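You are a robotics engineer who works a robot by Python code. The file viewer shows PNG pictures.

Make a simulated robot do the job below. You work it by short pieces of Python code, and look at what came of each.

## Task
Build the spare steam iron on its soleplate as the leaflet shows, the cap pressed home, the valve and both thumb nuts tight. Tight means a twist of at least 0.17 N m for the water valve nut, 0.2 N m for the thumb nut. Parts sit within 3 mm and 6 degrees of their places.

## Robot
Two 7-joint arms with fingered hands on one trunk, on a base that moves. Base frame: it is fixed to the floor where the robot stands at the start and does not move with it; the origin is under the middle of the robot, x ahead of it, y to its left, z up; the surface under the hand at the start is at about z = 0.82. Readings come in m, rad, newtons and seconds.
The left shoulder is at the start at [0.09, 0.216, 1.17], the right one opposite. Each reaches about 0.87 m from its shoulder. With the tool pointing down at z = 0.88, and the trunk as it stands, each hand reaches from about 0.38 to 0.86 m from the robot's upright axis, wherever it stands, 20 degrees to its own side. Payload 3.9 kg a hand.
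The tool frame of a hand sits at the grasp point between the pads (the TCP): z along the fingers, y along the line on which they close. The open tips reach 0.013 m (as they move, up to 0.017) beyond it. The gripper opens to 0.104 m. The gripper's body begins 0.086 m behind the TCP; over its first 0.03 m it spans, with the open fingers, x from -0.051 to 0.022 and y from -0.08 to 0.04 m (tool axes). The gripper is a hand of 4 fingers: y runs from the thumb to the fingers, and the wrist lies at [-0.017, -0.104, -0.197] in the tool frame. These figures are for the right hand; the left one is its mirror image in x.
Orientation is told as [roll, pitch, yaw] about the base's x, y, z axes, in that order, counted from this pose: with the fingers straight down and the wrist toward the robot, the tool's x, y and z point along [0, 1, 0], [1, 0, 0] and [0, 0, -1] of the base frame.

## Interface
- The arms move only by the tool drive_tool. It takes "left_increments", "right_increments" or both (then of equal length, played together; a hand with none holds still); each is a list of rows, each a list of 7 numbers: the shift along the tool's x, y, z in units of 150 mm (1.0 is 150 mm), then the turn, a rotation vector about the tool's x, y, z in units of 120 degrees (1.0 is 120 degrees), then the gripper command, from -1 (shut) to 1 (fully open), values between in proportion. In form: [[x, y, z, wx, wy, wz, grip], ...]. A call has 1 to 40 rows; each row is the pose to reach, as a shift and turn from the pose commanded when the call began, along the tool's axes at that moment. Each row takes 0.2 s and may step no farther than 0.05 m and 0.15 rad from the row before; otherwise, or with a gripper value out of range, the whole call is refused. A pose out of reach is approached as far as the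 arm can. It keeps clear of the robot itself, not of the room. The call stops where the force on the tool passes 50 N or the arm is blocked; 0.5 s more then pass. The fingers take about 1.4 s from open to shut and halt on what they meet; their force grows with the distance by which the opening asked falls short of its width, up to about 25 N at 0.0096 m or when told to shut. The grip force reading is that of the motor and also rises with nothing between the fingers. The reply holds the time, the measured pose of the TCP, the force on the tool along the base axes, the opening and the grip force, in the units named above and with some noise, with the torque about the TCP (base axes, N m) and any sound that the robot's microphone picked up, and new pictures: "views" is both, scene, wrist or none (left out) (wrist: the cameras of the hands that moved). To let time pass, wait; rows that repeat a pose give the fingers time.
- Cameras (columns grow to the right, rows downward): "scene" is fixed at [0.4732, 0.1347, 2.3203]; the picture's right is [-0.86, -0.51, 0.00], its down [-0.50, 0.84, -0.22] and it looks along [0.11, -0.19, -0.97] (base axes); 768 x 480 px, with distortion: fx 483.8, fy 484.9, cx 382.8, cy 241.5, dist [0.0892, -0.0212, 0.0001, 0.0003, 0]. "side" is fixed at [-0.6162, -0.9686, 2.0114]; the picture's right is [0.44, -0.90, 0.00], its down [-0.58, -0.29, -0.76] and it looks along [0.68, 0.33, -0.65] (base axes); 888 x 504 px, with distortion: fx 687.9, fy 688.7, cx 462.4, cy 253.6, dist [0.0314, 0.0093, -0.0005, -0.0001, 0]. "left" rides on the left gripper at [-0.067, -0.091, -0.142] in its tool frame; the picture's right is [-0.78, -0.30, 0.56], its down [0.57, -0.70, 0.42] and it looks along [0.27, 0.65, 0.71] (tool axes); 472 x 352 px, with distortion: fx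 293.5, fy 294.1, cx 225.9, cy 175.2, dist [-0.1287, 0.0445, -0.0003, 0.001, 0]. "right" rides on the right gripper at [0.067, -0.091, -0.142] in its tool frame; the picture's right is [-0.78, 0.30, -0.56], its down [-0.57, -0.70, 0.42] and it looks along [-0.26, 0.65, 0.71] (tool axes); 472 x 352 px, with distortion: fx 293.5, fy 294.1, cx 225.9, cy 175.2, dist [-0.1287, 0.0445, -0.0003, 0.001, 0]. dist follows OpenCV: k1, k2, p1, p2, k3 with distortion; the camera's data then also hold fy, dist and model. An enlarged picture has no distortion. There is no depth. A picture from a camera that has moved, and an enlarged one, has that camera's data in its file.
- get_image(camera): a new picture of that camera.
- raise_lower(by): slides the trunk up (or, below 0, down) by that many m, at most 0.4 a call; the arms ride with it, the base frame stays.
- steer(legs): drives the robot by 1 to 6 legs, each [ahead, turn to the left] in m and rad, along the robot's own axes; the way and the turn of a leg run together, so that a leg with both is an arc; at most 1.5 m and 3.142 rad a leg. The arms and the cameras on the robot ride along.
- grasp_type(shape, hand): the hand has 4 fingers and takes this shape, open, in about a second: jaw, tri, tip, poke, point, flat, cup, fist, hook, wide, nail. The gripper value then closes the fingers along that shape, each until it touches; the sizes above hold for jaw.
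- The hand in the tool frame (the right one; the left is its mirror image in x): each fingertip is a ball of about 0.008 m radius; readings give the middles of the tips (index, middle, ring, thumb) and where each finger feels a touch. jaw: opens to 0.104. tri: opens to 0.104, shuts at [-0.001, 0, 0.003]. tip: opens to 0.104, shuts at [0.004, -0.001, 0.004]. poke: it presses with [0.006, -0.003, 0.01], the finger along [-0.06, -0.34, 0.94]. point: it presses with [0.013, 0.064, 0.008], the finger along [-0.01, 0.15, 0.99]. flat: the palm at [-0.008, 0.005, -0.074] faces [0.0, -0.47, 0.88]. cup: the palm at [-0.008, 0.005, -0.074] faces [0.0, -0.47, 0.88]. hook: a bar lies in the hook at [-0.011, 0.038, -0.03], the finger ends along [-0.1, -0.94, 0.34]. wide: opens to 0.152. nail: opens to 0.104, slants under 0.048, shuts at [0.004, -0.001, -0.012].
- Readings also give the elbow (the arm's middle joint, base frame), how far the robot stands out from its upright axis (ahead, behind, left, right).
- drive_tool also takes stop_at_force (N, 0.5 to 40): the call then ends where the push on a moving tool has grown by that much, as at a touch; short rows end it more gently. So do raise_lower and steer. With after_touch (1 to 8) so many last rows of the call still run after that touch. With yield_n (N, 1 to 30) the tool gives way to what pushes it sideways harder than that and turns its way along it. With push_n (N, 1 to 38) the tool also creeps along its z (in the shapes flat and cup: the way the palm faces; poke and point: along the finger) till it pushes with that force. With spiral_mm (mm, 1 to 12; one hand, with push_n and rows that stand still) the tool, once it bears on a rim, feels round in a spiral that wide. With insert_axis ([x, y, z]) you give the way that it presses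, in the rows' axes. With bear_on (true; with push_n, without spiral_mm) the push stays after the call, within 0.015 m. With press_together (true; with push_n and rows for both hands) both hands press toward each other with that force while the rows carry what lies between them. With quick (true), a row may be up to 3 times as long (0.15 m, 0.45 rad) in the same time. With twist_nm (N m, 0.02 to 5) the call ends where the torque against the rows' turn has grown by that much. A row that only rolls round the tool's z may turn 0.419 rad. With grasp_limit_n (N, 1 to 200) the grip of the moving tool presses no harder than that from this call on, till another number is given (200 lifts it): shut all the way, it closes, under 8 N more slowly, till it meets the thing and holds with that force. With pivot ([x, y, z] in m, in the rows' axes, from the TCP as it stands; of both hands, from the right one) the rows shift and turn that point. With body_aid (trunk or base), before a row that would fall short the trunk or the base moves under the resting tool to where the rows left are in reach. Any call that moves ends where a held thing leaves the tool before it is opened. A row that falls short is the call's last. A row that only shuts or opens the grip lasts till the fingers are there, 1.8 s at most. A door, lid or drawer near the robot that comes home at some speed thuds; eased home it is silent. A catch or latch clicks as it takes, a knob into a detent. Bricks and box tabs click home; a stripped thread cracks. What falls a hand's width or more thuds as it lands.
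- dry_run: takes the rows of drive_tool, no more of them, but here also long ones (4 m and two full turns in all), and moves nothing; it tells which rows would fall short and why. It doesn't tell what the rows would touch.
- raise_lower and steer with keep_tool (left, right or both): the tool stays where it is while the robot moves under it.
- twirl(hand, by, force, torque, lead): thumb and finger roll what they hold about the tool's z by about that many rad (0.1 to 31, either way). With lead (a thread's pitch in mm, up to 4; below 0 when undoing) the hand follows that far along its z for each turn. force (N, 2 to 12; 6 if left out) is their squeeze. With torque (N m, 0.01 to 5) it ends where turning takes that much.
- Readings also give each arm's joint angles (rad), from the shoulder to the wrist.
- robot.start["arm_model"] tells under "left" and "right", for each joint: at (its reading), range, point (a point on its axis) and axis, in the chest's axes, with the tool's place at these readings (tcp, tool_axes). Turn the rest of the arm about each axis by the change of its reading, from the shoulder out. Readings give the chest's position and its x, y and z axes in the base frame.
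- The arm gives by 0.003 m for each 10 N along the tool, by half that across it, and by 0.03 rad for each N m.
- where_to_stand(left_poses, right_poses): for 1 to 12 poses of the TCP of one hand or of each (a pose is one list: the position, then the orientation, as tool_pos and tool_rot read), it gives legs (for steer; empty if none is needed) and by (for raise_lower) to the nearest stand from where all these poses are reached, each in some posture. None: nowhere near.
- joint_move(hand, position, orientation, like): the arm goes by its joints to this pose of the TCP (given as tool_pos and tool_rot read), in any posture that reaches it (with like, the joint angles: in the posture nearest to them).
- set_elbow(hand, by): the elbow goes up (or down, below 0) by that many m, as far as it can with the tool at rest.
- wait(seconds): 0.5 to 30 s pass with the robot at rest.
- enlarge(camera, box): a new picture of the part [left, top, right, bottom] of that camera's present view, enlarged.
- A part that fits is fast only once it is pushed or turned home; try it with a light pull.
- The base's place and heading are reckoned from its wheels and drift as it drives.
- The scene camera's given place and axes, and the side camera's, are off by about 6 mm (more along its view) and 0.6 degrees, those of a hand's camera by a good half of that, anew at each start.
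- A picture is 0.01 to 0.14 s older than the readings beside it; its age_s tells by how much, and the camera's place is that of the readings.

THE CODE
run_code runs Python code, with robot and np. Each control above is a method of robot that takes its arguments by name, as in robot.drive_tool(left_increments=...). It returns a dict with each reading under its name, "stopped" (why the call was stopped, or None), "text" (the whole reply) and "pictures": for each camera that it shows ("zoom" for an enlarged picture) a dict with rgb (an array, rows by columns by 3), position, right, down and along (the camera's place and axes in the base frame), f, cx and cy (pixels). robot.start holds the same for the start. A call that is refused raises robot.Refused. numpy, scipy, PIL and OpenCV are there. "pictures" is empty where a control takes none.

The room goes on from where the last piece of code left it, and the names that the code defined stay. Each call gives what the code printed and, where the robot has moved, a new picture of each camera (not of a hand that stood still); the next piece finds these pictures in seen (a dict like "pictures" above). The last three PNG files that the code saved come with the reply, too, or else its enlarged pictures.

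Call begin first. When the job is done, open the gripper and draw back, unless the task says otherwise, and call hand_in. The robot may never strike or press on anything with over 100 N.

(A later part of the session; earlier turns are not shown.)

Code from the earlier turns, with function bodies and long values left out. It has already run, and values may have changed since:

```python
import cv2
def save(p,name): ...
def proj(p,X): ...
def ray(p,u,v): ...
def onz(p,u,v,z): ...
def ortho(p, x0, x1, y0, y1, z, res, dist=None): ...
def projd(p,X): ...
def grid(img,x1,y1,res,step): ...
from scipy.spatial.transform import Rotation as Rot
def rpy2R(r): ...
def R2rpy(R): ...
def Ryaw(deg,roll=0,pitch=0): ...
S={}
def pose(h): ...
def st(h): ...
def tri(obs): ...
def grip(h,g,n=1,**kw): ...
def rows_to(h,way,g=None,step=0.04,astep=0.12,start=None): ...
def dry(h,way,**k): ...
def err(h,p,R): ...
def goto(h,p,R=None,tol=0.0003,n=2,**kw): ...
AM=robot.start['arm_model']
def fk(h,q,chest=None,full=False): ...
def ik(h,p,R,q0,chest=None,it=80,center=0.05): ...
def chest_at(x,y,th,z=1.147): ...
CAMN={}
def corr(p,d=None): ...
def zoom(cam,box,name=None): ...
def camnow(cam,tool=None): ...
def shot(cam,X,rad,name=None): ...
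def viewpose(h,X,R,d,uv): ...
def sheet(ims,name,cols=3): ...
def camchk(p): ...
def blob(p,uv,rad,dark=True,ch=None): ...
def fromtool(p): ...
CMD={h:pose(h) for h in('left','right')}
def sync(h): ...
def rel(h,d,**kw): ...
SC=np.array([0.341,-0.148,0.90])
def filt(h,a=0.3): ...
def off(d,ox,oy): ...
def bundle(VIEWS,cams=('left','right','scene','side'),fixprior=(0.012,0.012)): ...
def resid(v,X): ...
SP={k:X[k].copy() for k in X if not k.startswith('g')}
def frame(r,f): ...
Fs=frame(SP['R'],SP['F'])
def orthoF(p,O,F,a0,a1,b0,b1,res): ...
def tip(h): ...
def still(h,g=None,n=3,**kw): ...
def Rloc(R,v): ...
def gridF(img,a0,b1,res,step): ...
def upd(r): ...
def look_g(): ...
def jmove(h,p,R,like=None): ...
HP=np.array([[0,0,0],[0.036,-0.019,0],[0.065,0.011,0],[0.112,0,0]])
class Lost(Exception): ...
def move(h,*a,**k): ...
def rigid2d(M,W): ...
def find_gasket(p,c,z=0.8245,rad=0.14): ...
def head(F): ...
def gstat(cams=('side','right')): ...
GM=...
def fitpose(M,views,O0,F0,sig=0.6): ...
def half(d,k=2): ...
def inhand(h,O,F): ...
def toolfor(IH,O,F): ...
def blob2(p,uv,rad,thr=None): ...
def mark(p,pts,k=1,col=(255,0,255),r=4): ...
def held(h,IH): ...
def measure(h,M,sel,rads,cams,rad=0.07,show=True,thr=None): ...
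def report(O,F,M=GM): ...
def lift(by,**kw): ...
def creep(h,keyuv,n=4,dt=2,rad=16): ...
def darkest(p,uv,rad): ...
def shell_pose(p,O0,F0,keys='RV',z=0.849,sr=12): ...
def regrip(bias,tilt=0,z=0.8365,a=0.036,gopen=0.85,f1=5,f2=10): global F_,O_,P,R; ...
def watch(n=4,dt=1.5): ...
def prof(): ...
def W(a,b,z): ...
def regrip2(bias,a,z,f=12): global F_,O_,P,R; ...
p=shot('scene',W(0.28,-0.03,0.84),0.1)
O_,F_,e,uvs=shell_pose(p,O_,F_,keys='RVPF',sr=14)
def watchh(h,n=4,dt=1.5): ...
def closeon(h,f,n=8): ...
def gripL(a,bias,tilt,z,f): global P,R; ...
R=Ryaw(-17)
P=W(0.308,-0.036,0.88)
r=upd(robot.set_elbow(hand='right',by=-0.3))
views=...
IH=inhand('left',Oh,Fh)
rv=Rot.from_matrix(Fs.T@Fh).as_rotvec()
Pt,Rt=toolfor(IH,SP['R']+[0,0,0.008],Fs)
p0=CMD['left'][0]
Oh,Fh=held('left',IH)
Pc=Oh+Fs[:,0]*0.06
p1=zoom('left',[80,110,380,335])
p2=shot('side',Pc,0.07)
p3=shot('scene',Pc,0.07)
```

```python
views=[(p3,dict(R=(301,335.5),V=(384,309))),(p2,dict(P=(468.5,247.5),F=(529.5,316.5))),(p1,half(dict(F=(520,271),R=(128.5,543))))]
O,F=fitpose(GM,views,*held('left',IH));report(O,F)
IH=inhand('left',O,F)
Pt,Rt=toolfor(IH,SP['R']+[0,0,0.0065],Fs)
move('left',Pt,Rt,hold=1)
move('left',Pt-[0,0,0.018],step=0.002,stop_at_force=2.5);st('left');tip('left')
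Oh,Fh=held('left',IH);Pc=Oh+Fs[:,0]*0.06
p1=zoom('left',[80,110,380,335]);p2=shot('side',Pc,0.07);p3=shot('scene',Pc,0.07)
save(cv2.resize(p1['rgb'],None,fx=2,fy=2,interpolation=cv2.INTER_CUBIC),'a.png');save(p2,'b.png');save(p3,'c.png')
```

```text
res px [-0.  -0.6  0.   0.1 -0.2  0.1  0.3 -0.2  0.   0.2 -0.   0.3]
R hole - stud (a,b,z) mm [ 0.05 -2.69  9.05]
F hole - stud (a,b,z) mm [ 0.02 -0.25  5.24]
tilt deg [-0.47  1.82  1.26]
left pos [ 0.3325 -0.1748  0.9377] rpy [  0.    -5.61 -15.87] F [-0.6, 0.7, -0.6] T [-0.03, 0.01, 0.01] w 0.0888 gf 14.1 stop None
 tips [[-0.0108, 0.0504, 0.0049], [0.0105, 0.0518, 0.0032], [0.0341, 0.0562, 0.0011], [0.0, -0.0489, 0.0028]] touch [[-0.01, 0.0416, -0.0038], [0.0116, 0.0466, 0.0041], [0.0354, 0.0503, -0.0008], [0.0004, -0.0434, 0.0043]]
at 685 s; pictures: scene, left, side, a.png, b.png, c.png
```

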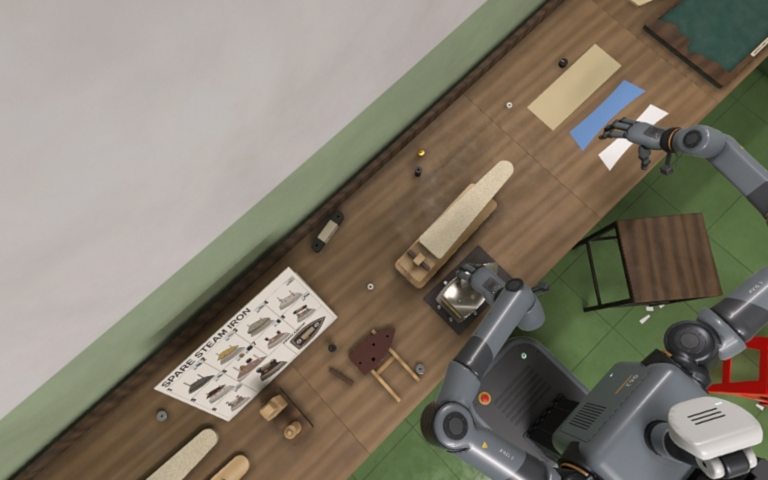

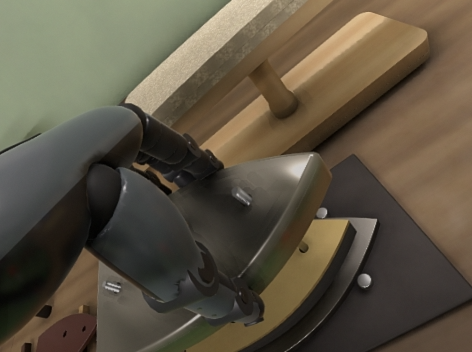

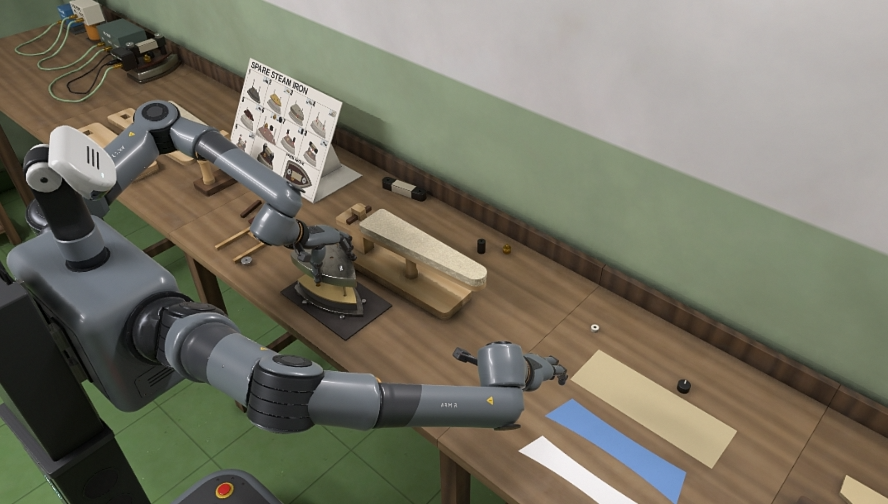

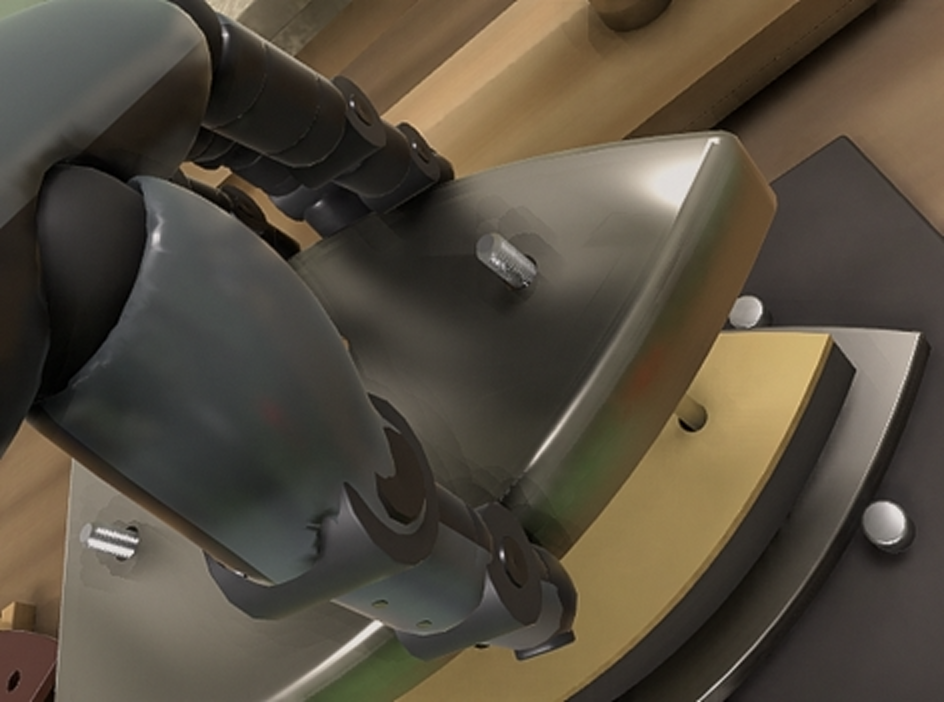

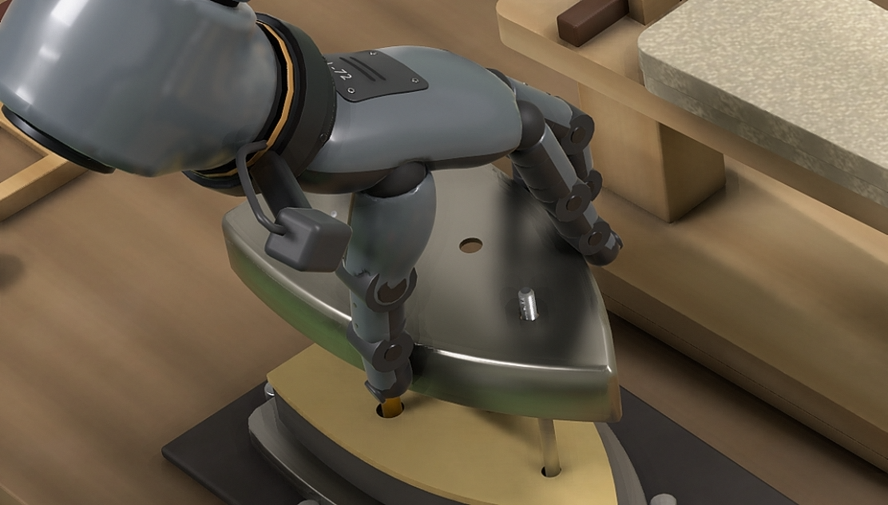

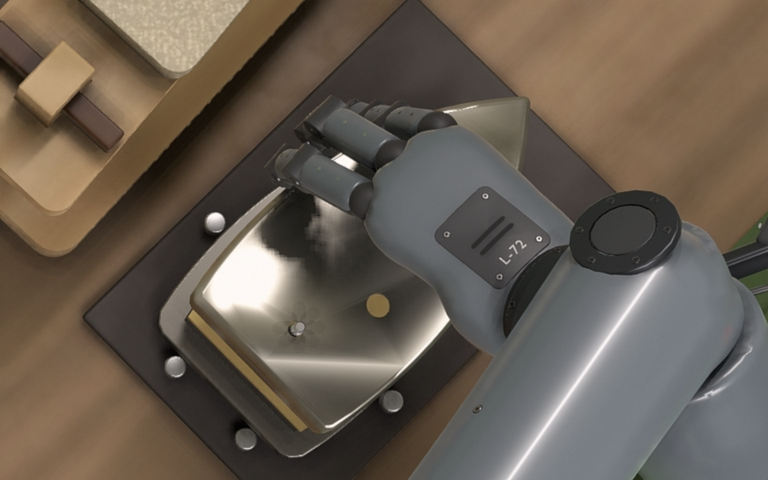

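```python
rel('left',[0,0,-0.086],step=0.004,stop_at_force=3.5);st('left');tip('left')
Oh,Fh=held('left',IH);Pc=Oh+Fs[:,0]*0.06;print(Oh)
sheet([zoom('left',[80,110,380,335]),shot('side',Pc,0.07)],'a.png',2)
```

```text
STOPPED stopped in row 3 (left hand): the force on the tool changed by as much as was asked; the commanded pose now lies on the row's line, as far along as the tool got
left pos [ 0.3328 -0.1749  0.934 ] rpy [  0.    -5.67 -15.81] F [-0.3, 0.1, -1.8] T [-0.05, -0.03, 0.0] w 0.0891 gf 14.0 stop stopped in row 3 (left hand): the force on the tool changed by as much as was asked; the commanded pose now lies on the row's line, as far along as the tool got
 tips [[-0.0108, 0.0504, 0.0049], [0.0105, 0.0518, 0.0032], [0.0341, 0.0562, 0.0011], [0.0, -0.0489, 0.0028]] touch [[-0.0094, 0.0409, -0.0048], [0.0123, 0.0459, 0.0042], [0.0352, 0.0505, -0.0003], [0.0009, -0.0436, 0.0039]]
[ 0.3552 -0.0942  0.9429]
at 686 s; pictures: scene, left, side, a.png
```

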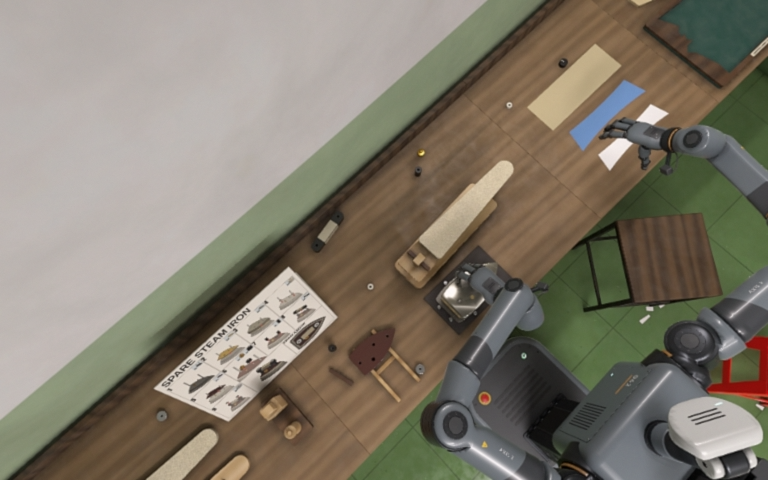

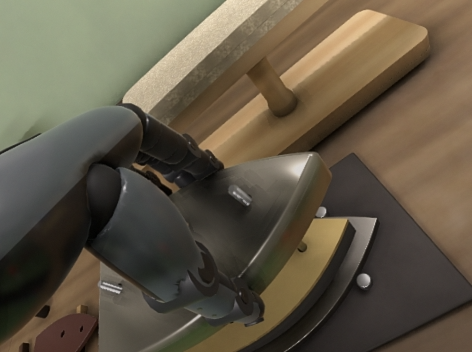

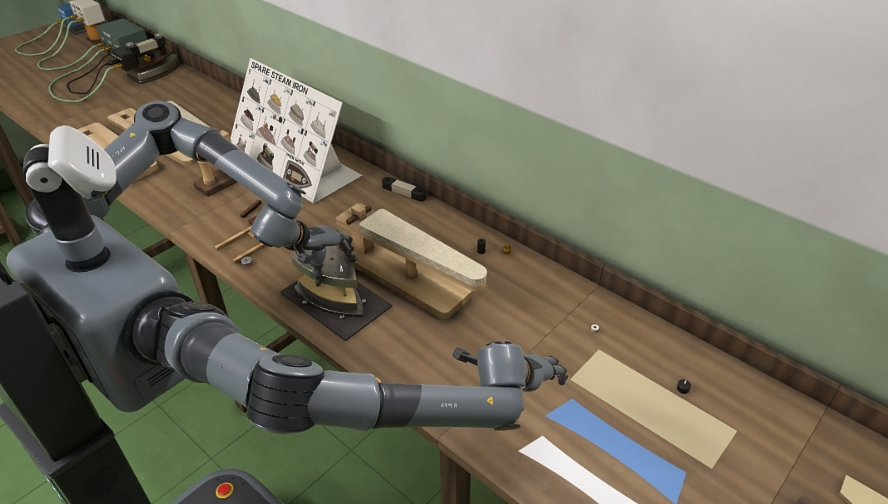

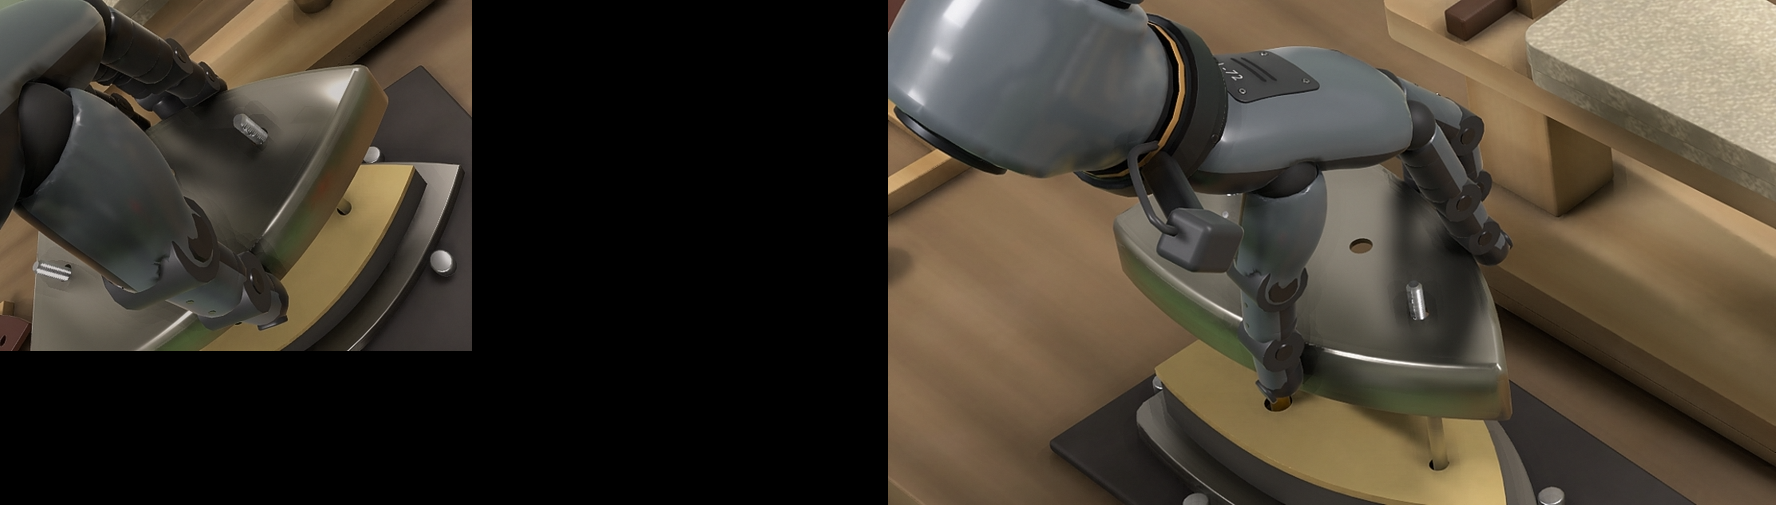

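```python
rel('left',-Fs[:,0]*0.0006)
rel('left',[0,0,-0.083],step=0.003,stop_at_force=5);st('left');tip('left')
Oh,Fh=held('left',IH);Pc=Oh+Fs[:,0]*0.06;print(Oh)
sheet([zoom('left',[80,110,380,335]),shot('side',Pc,0.07)],'a.png',2)
```

```text
STOPPED stopped in row 28 (left hand): the force on the tool changed by as much as was asked; the commanded pose now lies on the row's line, as far along as the tool got
left pos [ 0.3333 -0.1762  0.8589] rpy [  0.    -5.73 -15.81] F [-1.1, -1.8, 1.2] T [-0.03, 0.12, 0.04] w 0.0884 gf 14.3 stop stopped in row 28 (left hand): the force on the tool changed by as much as was asked; the commanded pose now lies on the row's line, as far along as the tool got
 tips [[-0.011, 0.0497, 0.006], [0.0105, 0.0518, 0.0032], [0.0341, 0.0562, 0.0011], [0.0005, -0.048, 0.0031]] touch [[-0.0099, 0.0413, -0.003], [0.0123, 0.0454, 0.0033], [0.0346, 0.05, -0.0009], [0.0007, -0.0433, 0.0038]]
[ 0.3557 -0.0954  0.8678]
at 693 s; pictures: scene, left, side, a.png
```

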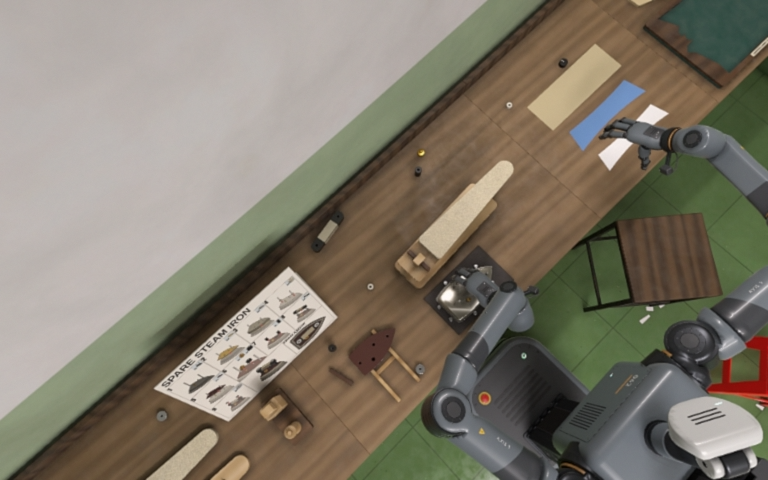

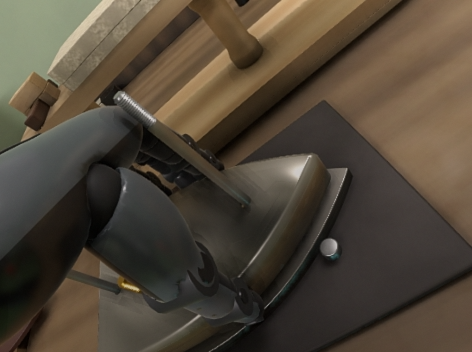

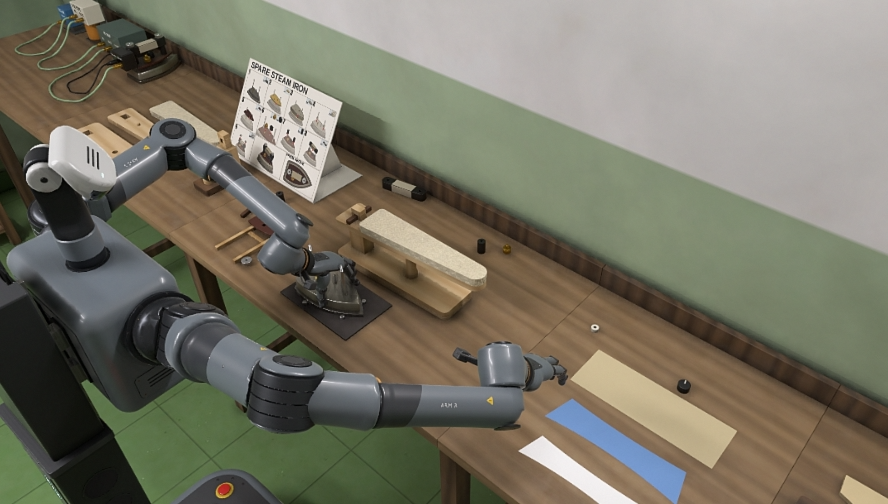

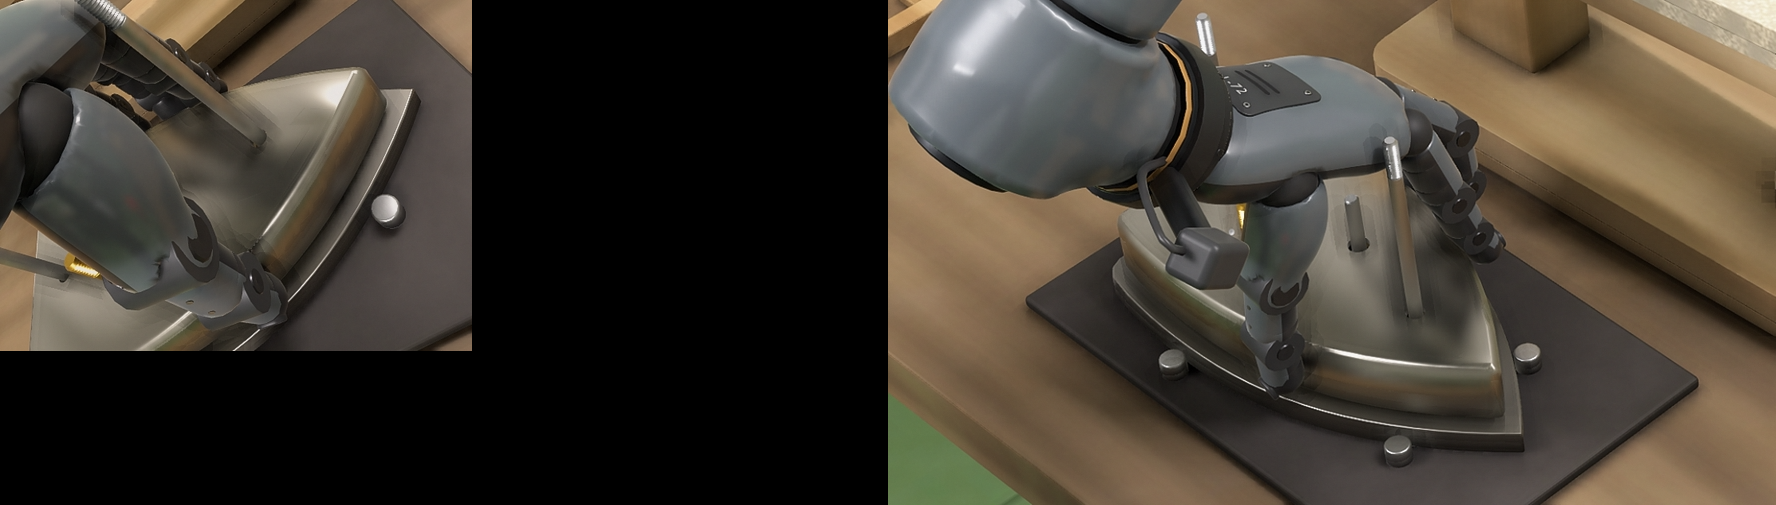

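```python
still('left',g=0.55,n=4,grasp_limit_n=200);rel('left',-Fs[:,0]*0.005)
rel('left',[0,0,0.13],step=0.015)
move('left',[0.42,0.12,1.05],Ryaw(-15),hold=1,check=True);filt('left')
pa=shot('scene',SC,0.09);pb=shot('side',SC,0.08)
Hm=HP@Fs.T+W(0,0,0.866)
sheet([mark(pa,proj(pa,Hm)),mark(pb,proj(pb,Hm))],'a.png',2)
```

```text
off by [-3.1 -0.4 -4.6]
at 700 s; pictures: scene, left, side, a.png
```

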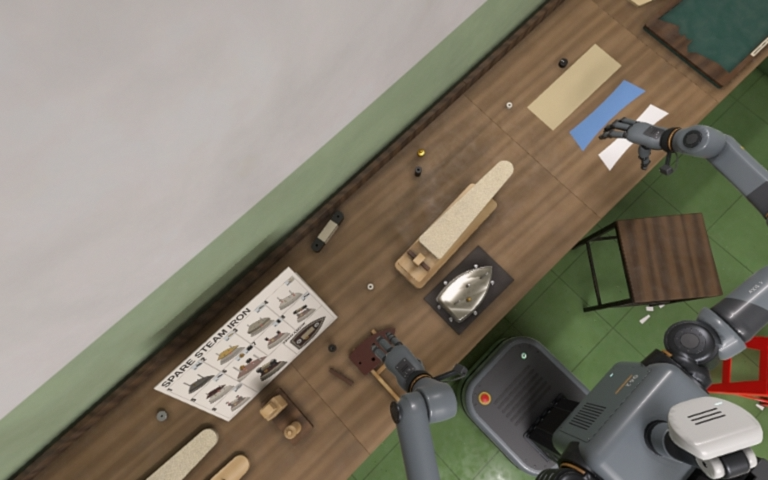

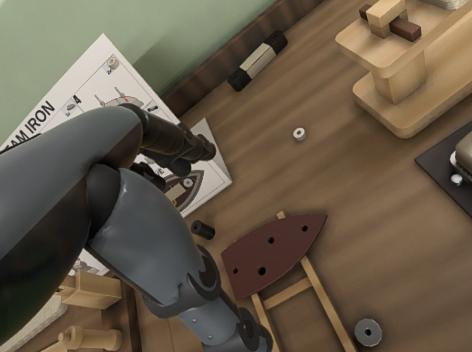

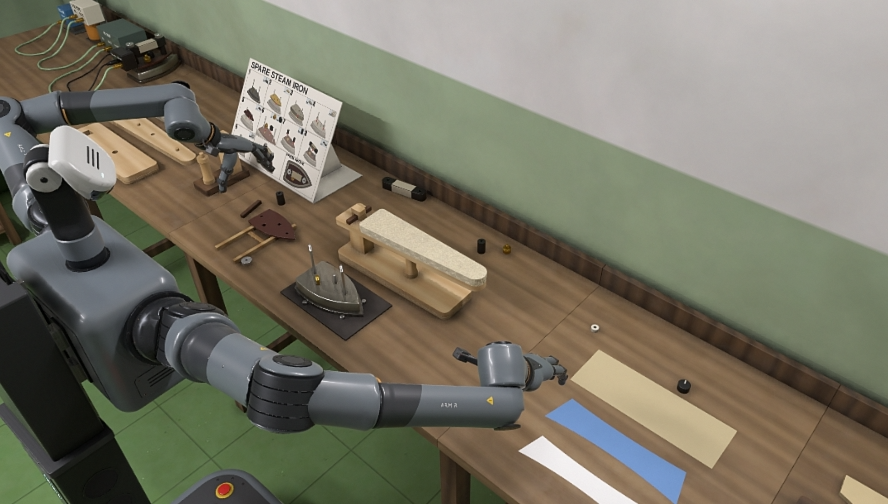

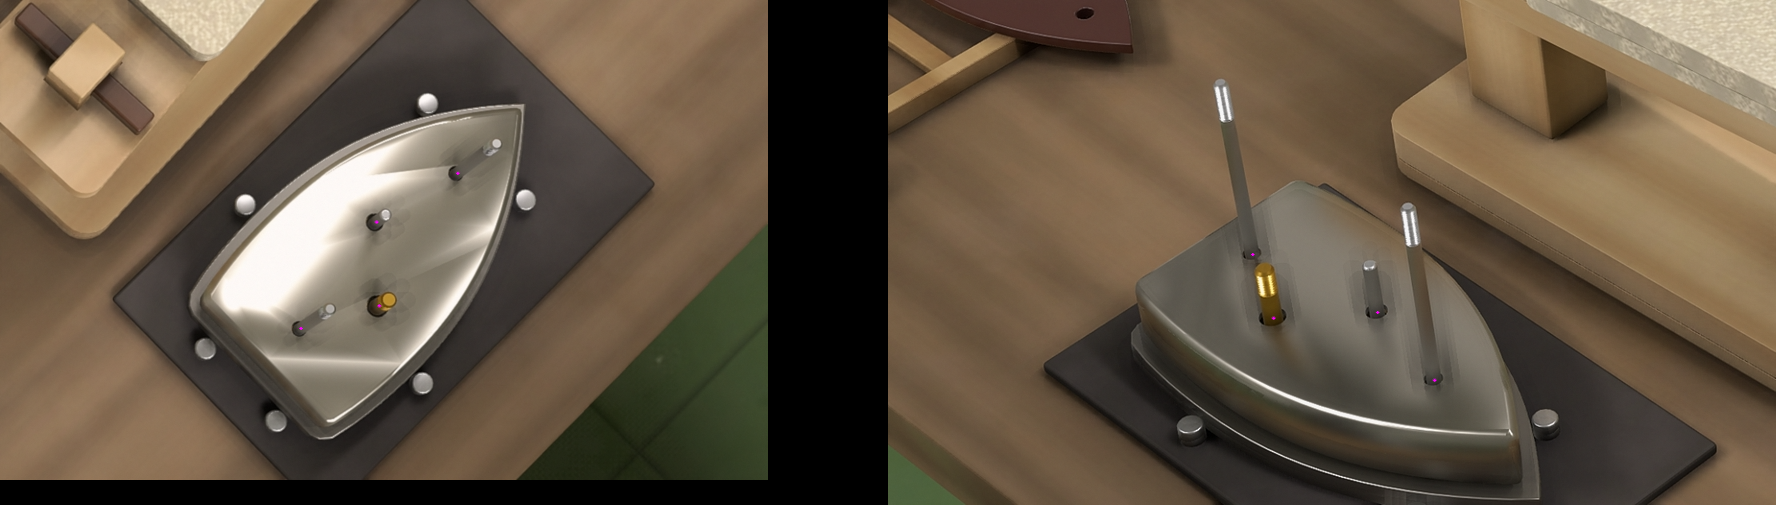

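```python
sync('left')
c=[0.61,-0.015,0.828]
qa=shot('scene',c,0.03);qb=shot('left',c,0.03);qc=shot('side',c,0.03)
sheet([qa,qb],'a.png',2)
ra=shot('side',[0.48,0.14,0.83],0.13,'b.png');rb=shot('left',[0.48,0.13,0.83],0.11)
save(mark(rb,[],2),'c.png')
```

```text
at 700 s; pictures: a.png, b.png, c.png
```

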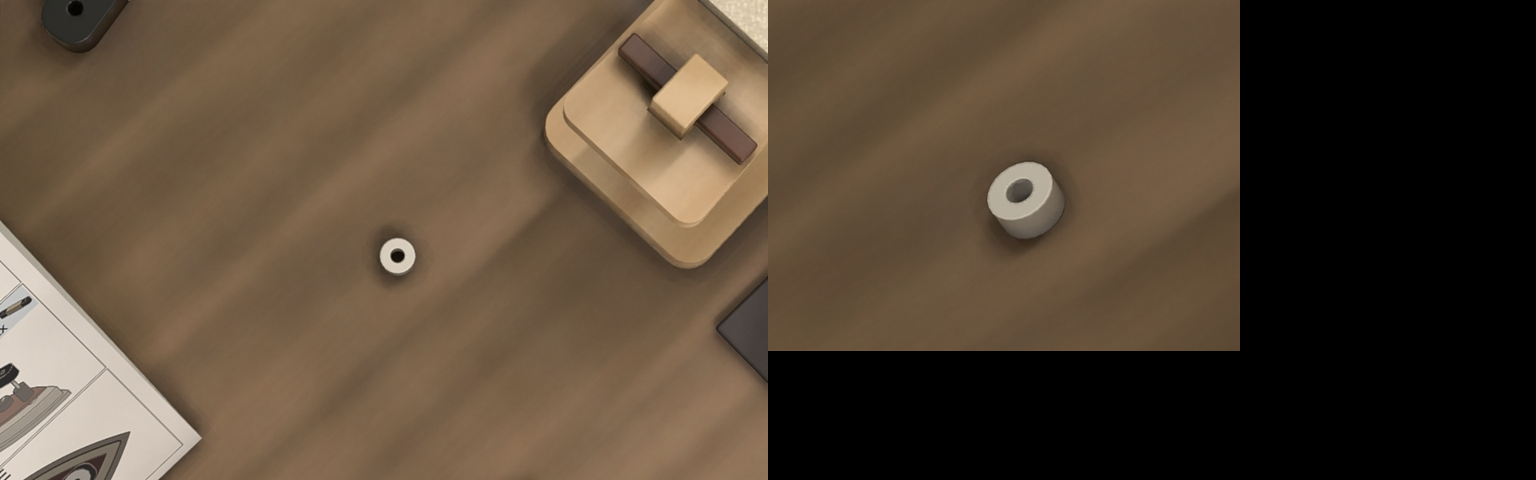

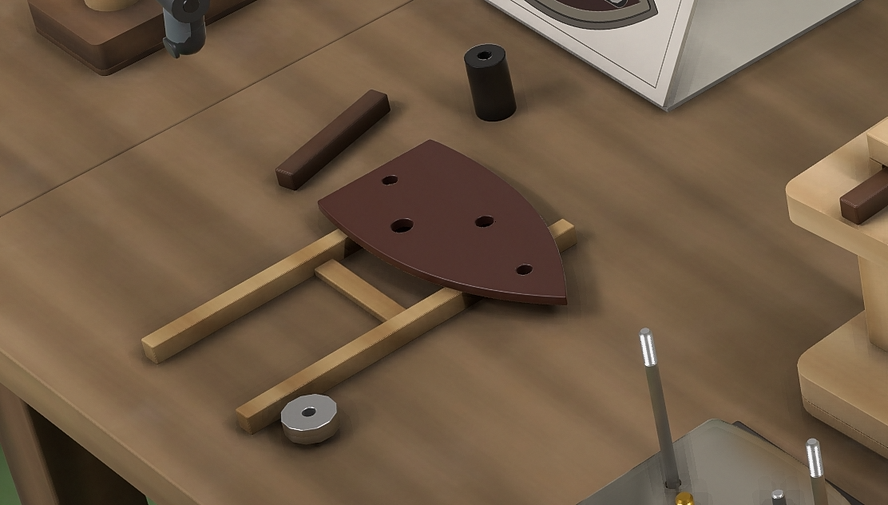

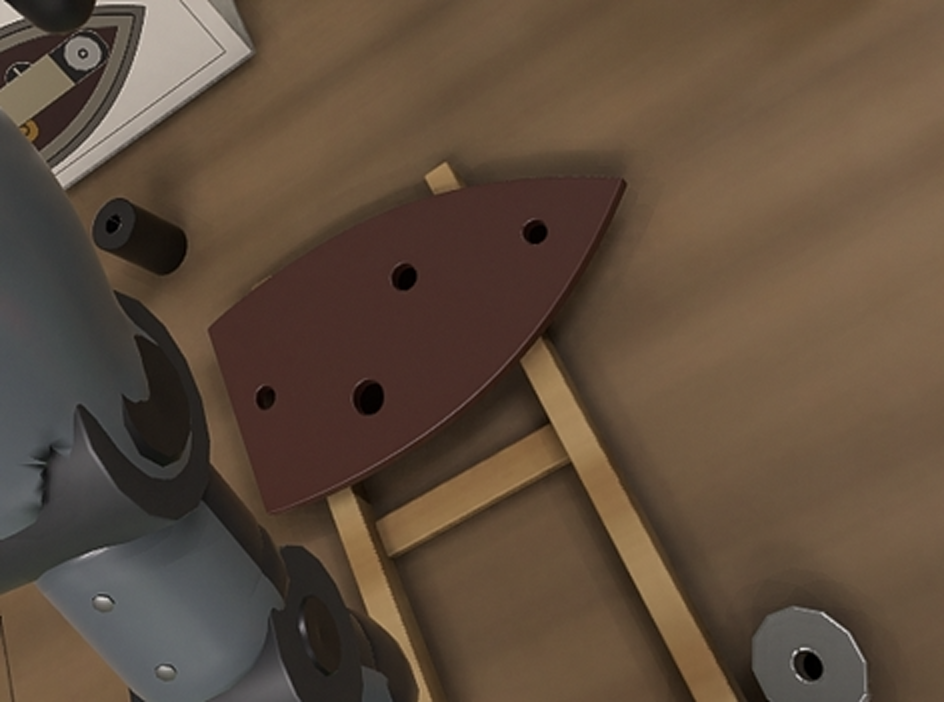

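```python
spA,e=tri([(qa,(397.5,256)),(qb,(251.5,190.5))]);print('spacer',spA,e)
RP={}
for k,a,b in [('R',(389.5,180),(265.5,397)),('V',(402,225.5),(369,397)),('P',(484,221),(404,276)),('F',(523.5,269.5),(535,231)),('post',(485,55),(113.5,222)),('nut',(308.5,412),(807,665)),('N',(566,298),(622,179)),('cL',(431,140),(208,328)),('cR',(318,203),(270,512))]:
    RP[k],e=tri([(ra,a),(rb,half({0:b})[0])]);print(k,RP[k],e)
upd(robot.grasp_type(shape='nail',hand='left'))
still('left',g=-0.38,n=8);st('left');tip('left')
def pinch(h):
    t=np.array(S[h+'_fingertips']);return (t[0]+t[3])/2
print(pinch('left'))
R=Ryaw(-50);pc=np.array([-0.0045,-0.0015,0])
P=spA-R@pc;P[2]=0.86
move('left',P,R,via=[([0.52,0.10,0.98],R)],hold=2,check=True);filt('left');print(S['left_joint angles'],S['left_elbow'])
p=shot('left',spA,0.05);save(mark(p,[proj(p,spA)],2),'a.png')
```

```text
spacer [ 0.5996 -0.0135  0.8281] [0.0005 0.0005]
R [0.5082 0.1948 0.8388] [0.0001 0.0001]
V [0.4804 0.1652 0.8386] [0.0002 0.0002]
P [0.5014 0.1293 0.839 ] [0.0001 0.0001]
F [0.4782 0.0873 0.8388] [0. 0.]
post [0.5999 0.199  0.8578] [0.0002 0.0002]
nut [0.3483 0.1196 0.8334] [0.0001 0.0001]
N [0.4702 0.056  0.8371] [0.0004 0.0004]
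cL [0.547  0.1985 0.8371] [0.0002 0.0002]
cR [0.4778 0.2168 0.8377] [0.0001 0.0001]
left pos [0.4168 0.1199 1.0454] rpy [ -0.11  -0.29 -15.24] F [0.5, 0.7, -0.1] T [-0.02, -0.01, 0.04] w 0.0317 gf 0.1 stop None
 tips [[-0.0093, 0.0224, -0.012], [0.0115, -0.0028, -0.0463], [0.03, -0.0065, -0.0547], [-0.0011, -0.0245, -0.0136]] touch None
[-0.0052 -0.0011 -0.0128]
Traceback (most recent call last):
  File "code85", line 13, in <module>
    move('left',P,R,via=[([0.52,0.10,0.98],R)],hold=2,check=True);filt('left');print(S['left_joint angles'],S['left_elbow'])
    ~~~~^^^^^^^^^^^^^^^^^^^^^^^^^^^^^^^^^^^^^^^^^^^^^^^^^^^^^^^^^
  File "code35", line 5, in move
    r=_move(h,*a,**k)
  File "code16", line 15, in move
    if not t.startswith('every'): raise Exception(t)
                                  ^^^^^^^^^^^^^^^^^^
Exception: left hand would fall short: row 4, 5, 6, 7, 8, 9, 10, 11, 12, 13 (row 4: joint 7 at its end (1 is at the shoulder); short by 0.017 m and 0.087 rad; another posture of the arm reaches the last pose; with body_aid the robot looks for a place from which the rows are in reach)
left fingertips at the last pose, as now bent (base frame): [[0.614, -0.032, 0.873], [0.613, 0.001, 0.907], [0.625, 0.016, 0.915], [0.59, 0.009, 0.874]]
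at 704 s; pictures: scene, left, side
```

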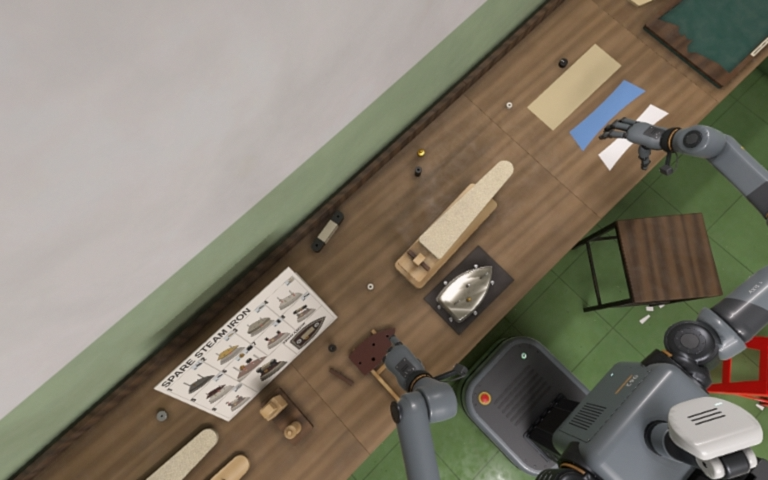

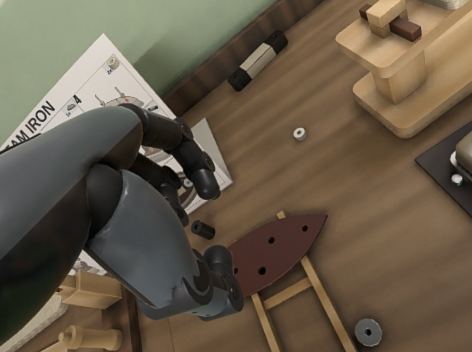

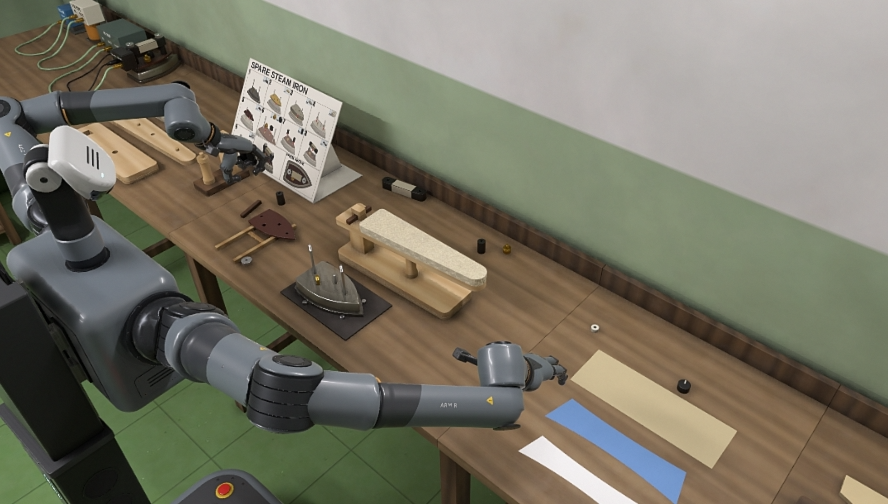

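```python
print('sleeve end',onz(qa,565,108,0.955),onz(qa,690,225,0.955),onz(qa,690,95,0.985))
def sols(h,P,R,chest=None,n=14,seed=0):
    rg=np.array(AM[h]['range']);rs=np.random.RandomState(seed);out=[]
    for i in range(n):
        q0=np.array(S[h+'_joint angles']) if i==0 else rg[:,0]+(rg[:,1]-rg[:,0])*(0.15+0.7*rs.rand(7))
        q,e,m=ik(h,np.array(P,float),R,q0,chest,it=60)
        if e<0.001 and not any(np.abs(q-o[0]).max()<0.4 for o in out): out.append((q,m,fk(h,q,chest,True)[2][3]))
    for q,m,el in sorted(out,key=lambda o:-o[1]):print('  m %.2f'%m,q.round(2),'elbow',el.round(2))
    return sorted(out,key=lambda o:-o[1])
for yaw in(-25,-35,-50):
    R=Ryaw(yaw);P=spA-R@pc;P[2]=0.826;print(yaw,'cam',P+R@CAMN['left'][0]);sols('left',P,R)
```

```text
sleeve end [ 0.5565 -0.1014  0.955 ] [ 0.4778 -0.0833  0.955 ] [ 0.5078 -0.1312  0.985 ]
-25 cam [ 0.493  -0.0327  0.9678]
  m 1.16 [ 0.98  0.81 -1.14  1.35  0.86 -0.84  0.73] elbow [0.25 0.28 1.07]
  m 0.84 [ 0.71  0.44 -0.49  1.27  0.49 -1.11  0.35] elbow [0.21 0.22 0.98]
  m 0.18 [ 1.27  0.85 -1.49  0.99 -1.66  0.62 -2.82] elbow [0.28 0.26 1.14]
-35 cam [ 0.4913 -0.0139  0.9678]
  m 1.19 [ 1.07  0.85 -1.24  1.33  1.08 -0.72  0.5 ] elbow [0.26 0.28 1.1 ]
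  m 0.85 [ 0.73  0.45 -0.45  1.25  0.63 -1.09  0.11] elbow [0.22 0.22 0.99]
  m 0.04 [ 1.18 -0.36  1.18  1.03 -0.52 -1.13 -0.76] elbow [0.19 0.01 1.05]
  m 0.01 [ 1.39 -0.39  1.87  1.27  2.48  1.06  1.85] elbow [ 0.19 -0.01  1.08]
-50 cam [0.4948 0.0141 0.9678]
  m 0.84 [ 0.78  0.44 -0.39  1.15  0.83 -1.12 -0.27] elbow [0.23 0.22 1.  ]
  m 0.59 [ 1.41  0.81 -1.98  0.91 -0.5   0.47  2.32] elbow [0.28 0.25 1.16]
  m 0.19 [ 1.05 -0.21  0.85  0.97 -0.17 -1.29 -0.89] elbow [0.2  0.05 1.03]
  m 0.13 [ 1.46 -0.27  2.02  1.16  2.4   1.15  1.58] elbow [0.21 0.01 1.1 ]
at 704 s; pictures: none, as the robot has not moved
```

```python
from PIL import Image
for c in ['scene','side','left']:
    r=robot.get_image(camera=c); p=r['pictures'][c]
    im=Image.fromarray(p['rgb']); im=im.resize((im.width*2,im.height*2),Image.LANCZOS); im.save(f'ov_{c}.png')
```

```text
at 704 s; pictures: ov_scene.png, ov_side.png, ov_left.png
```

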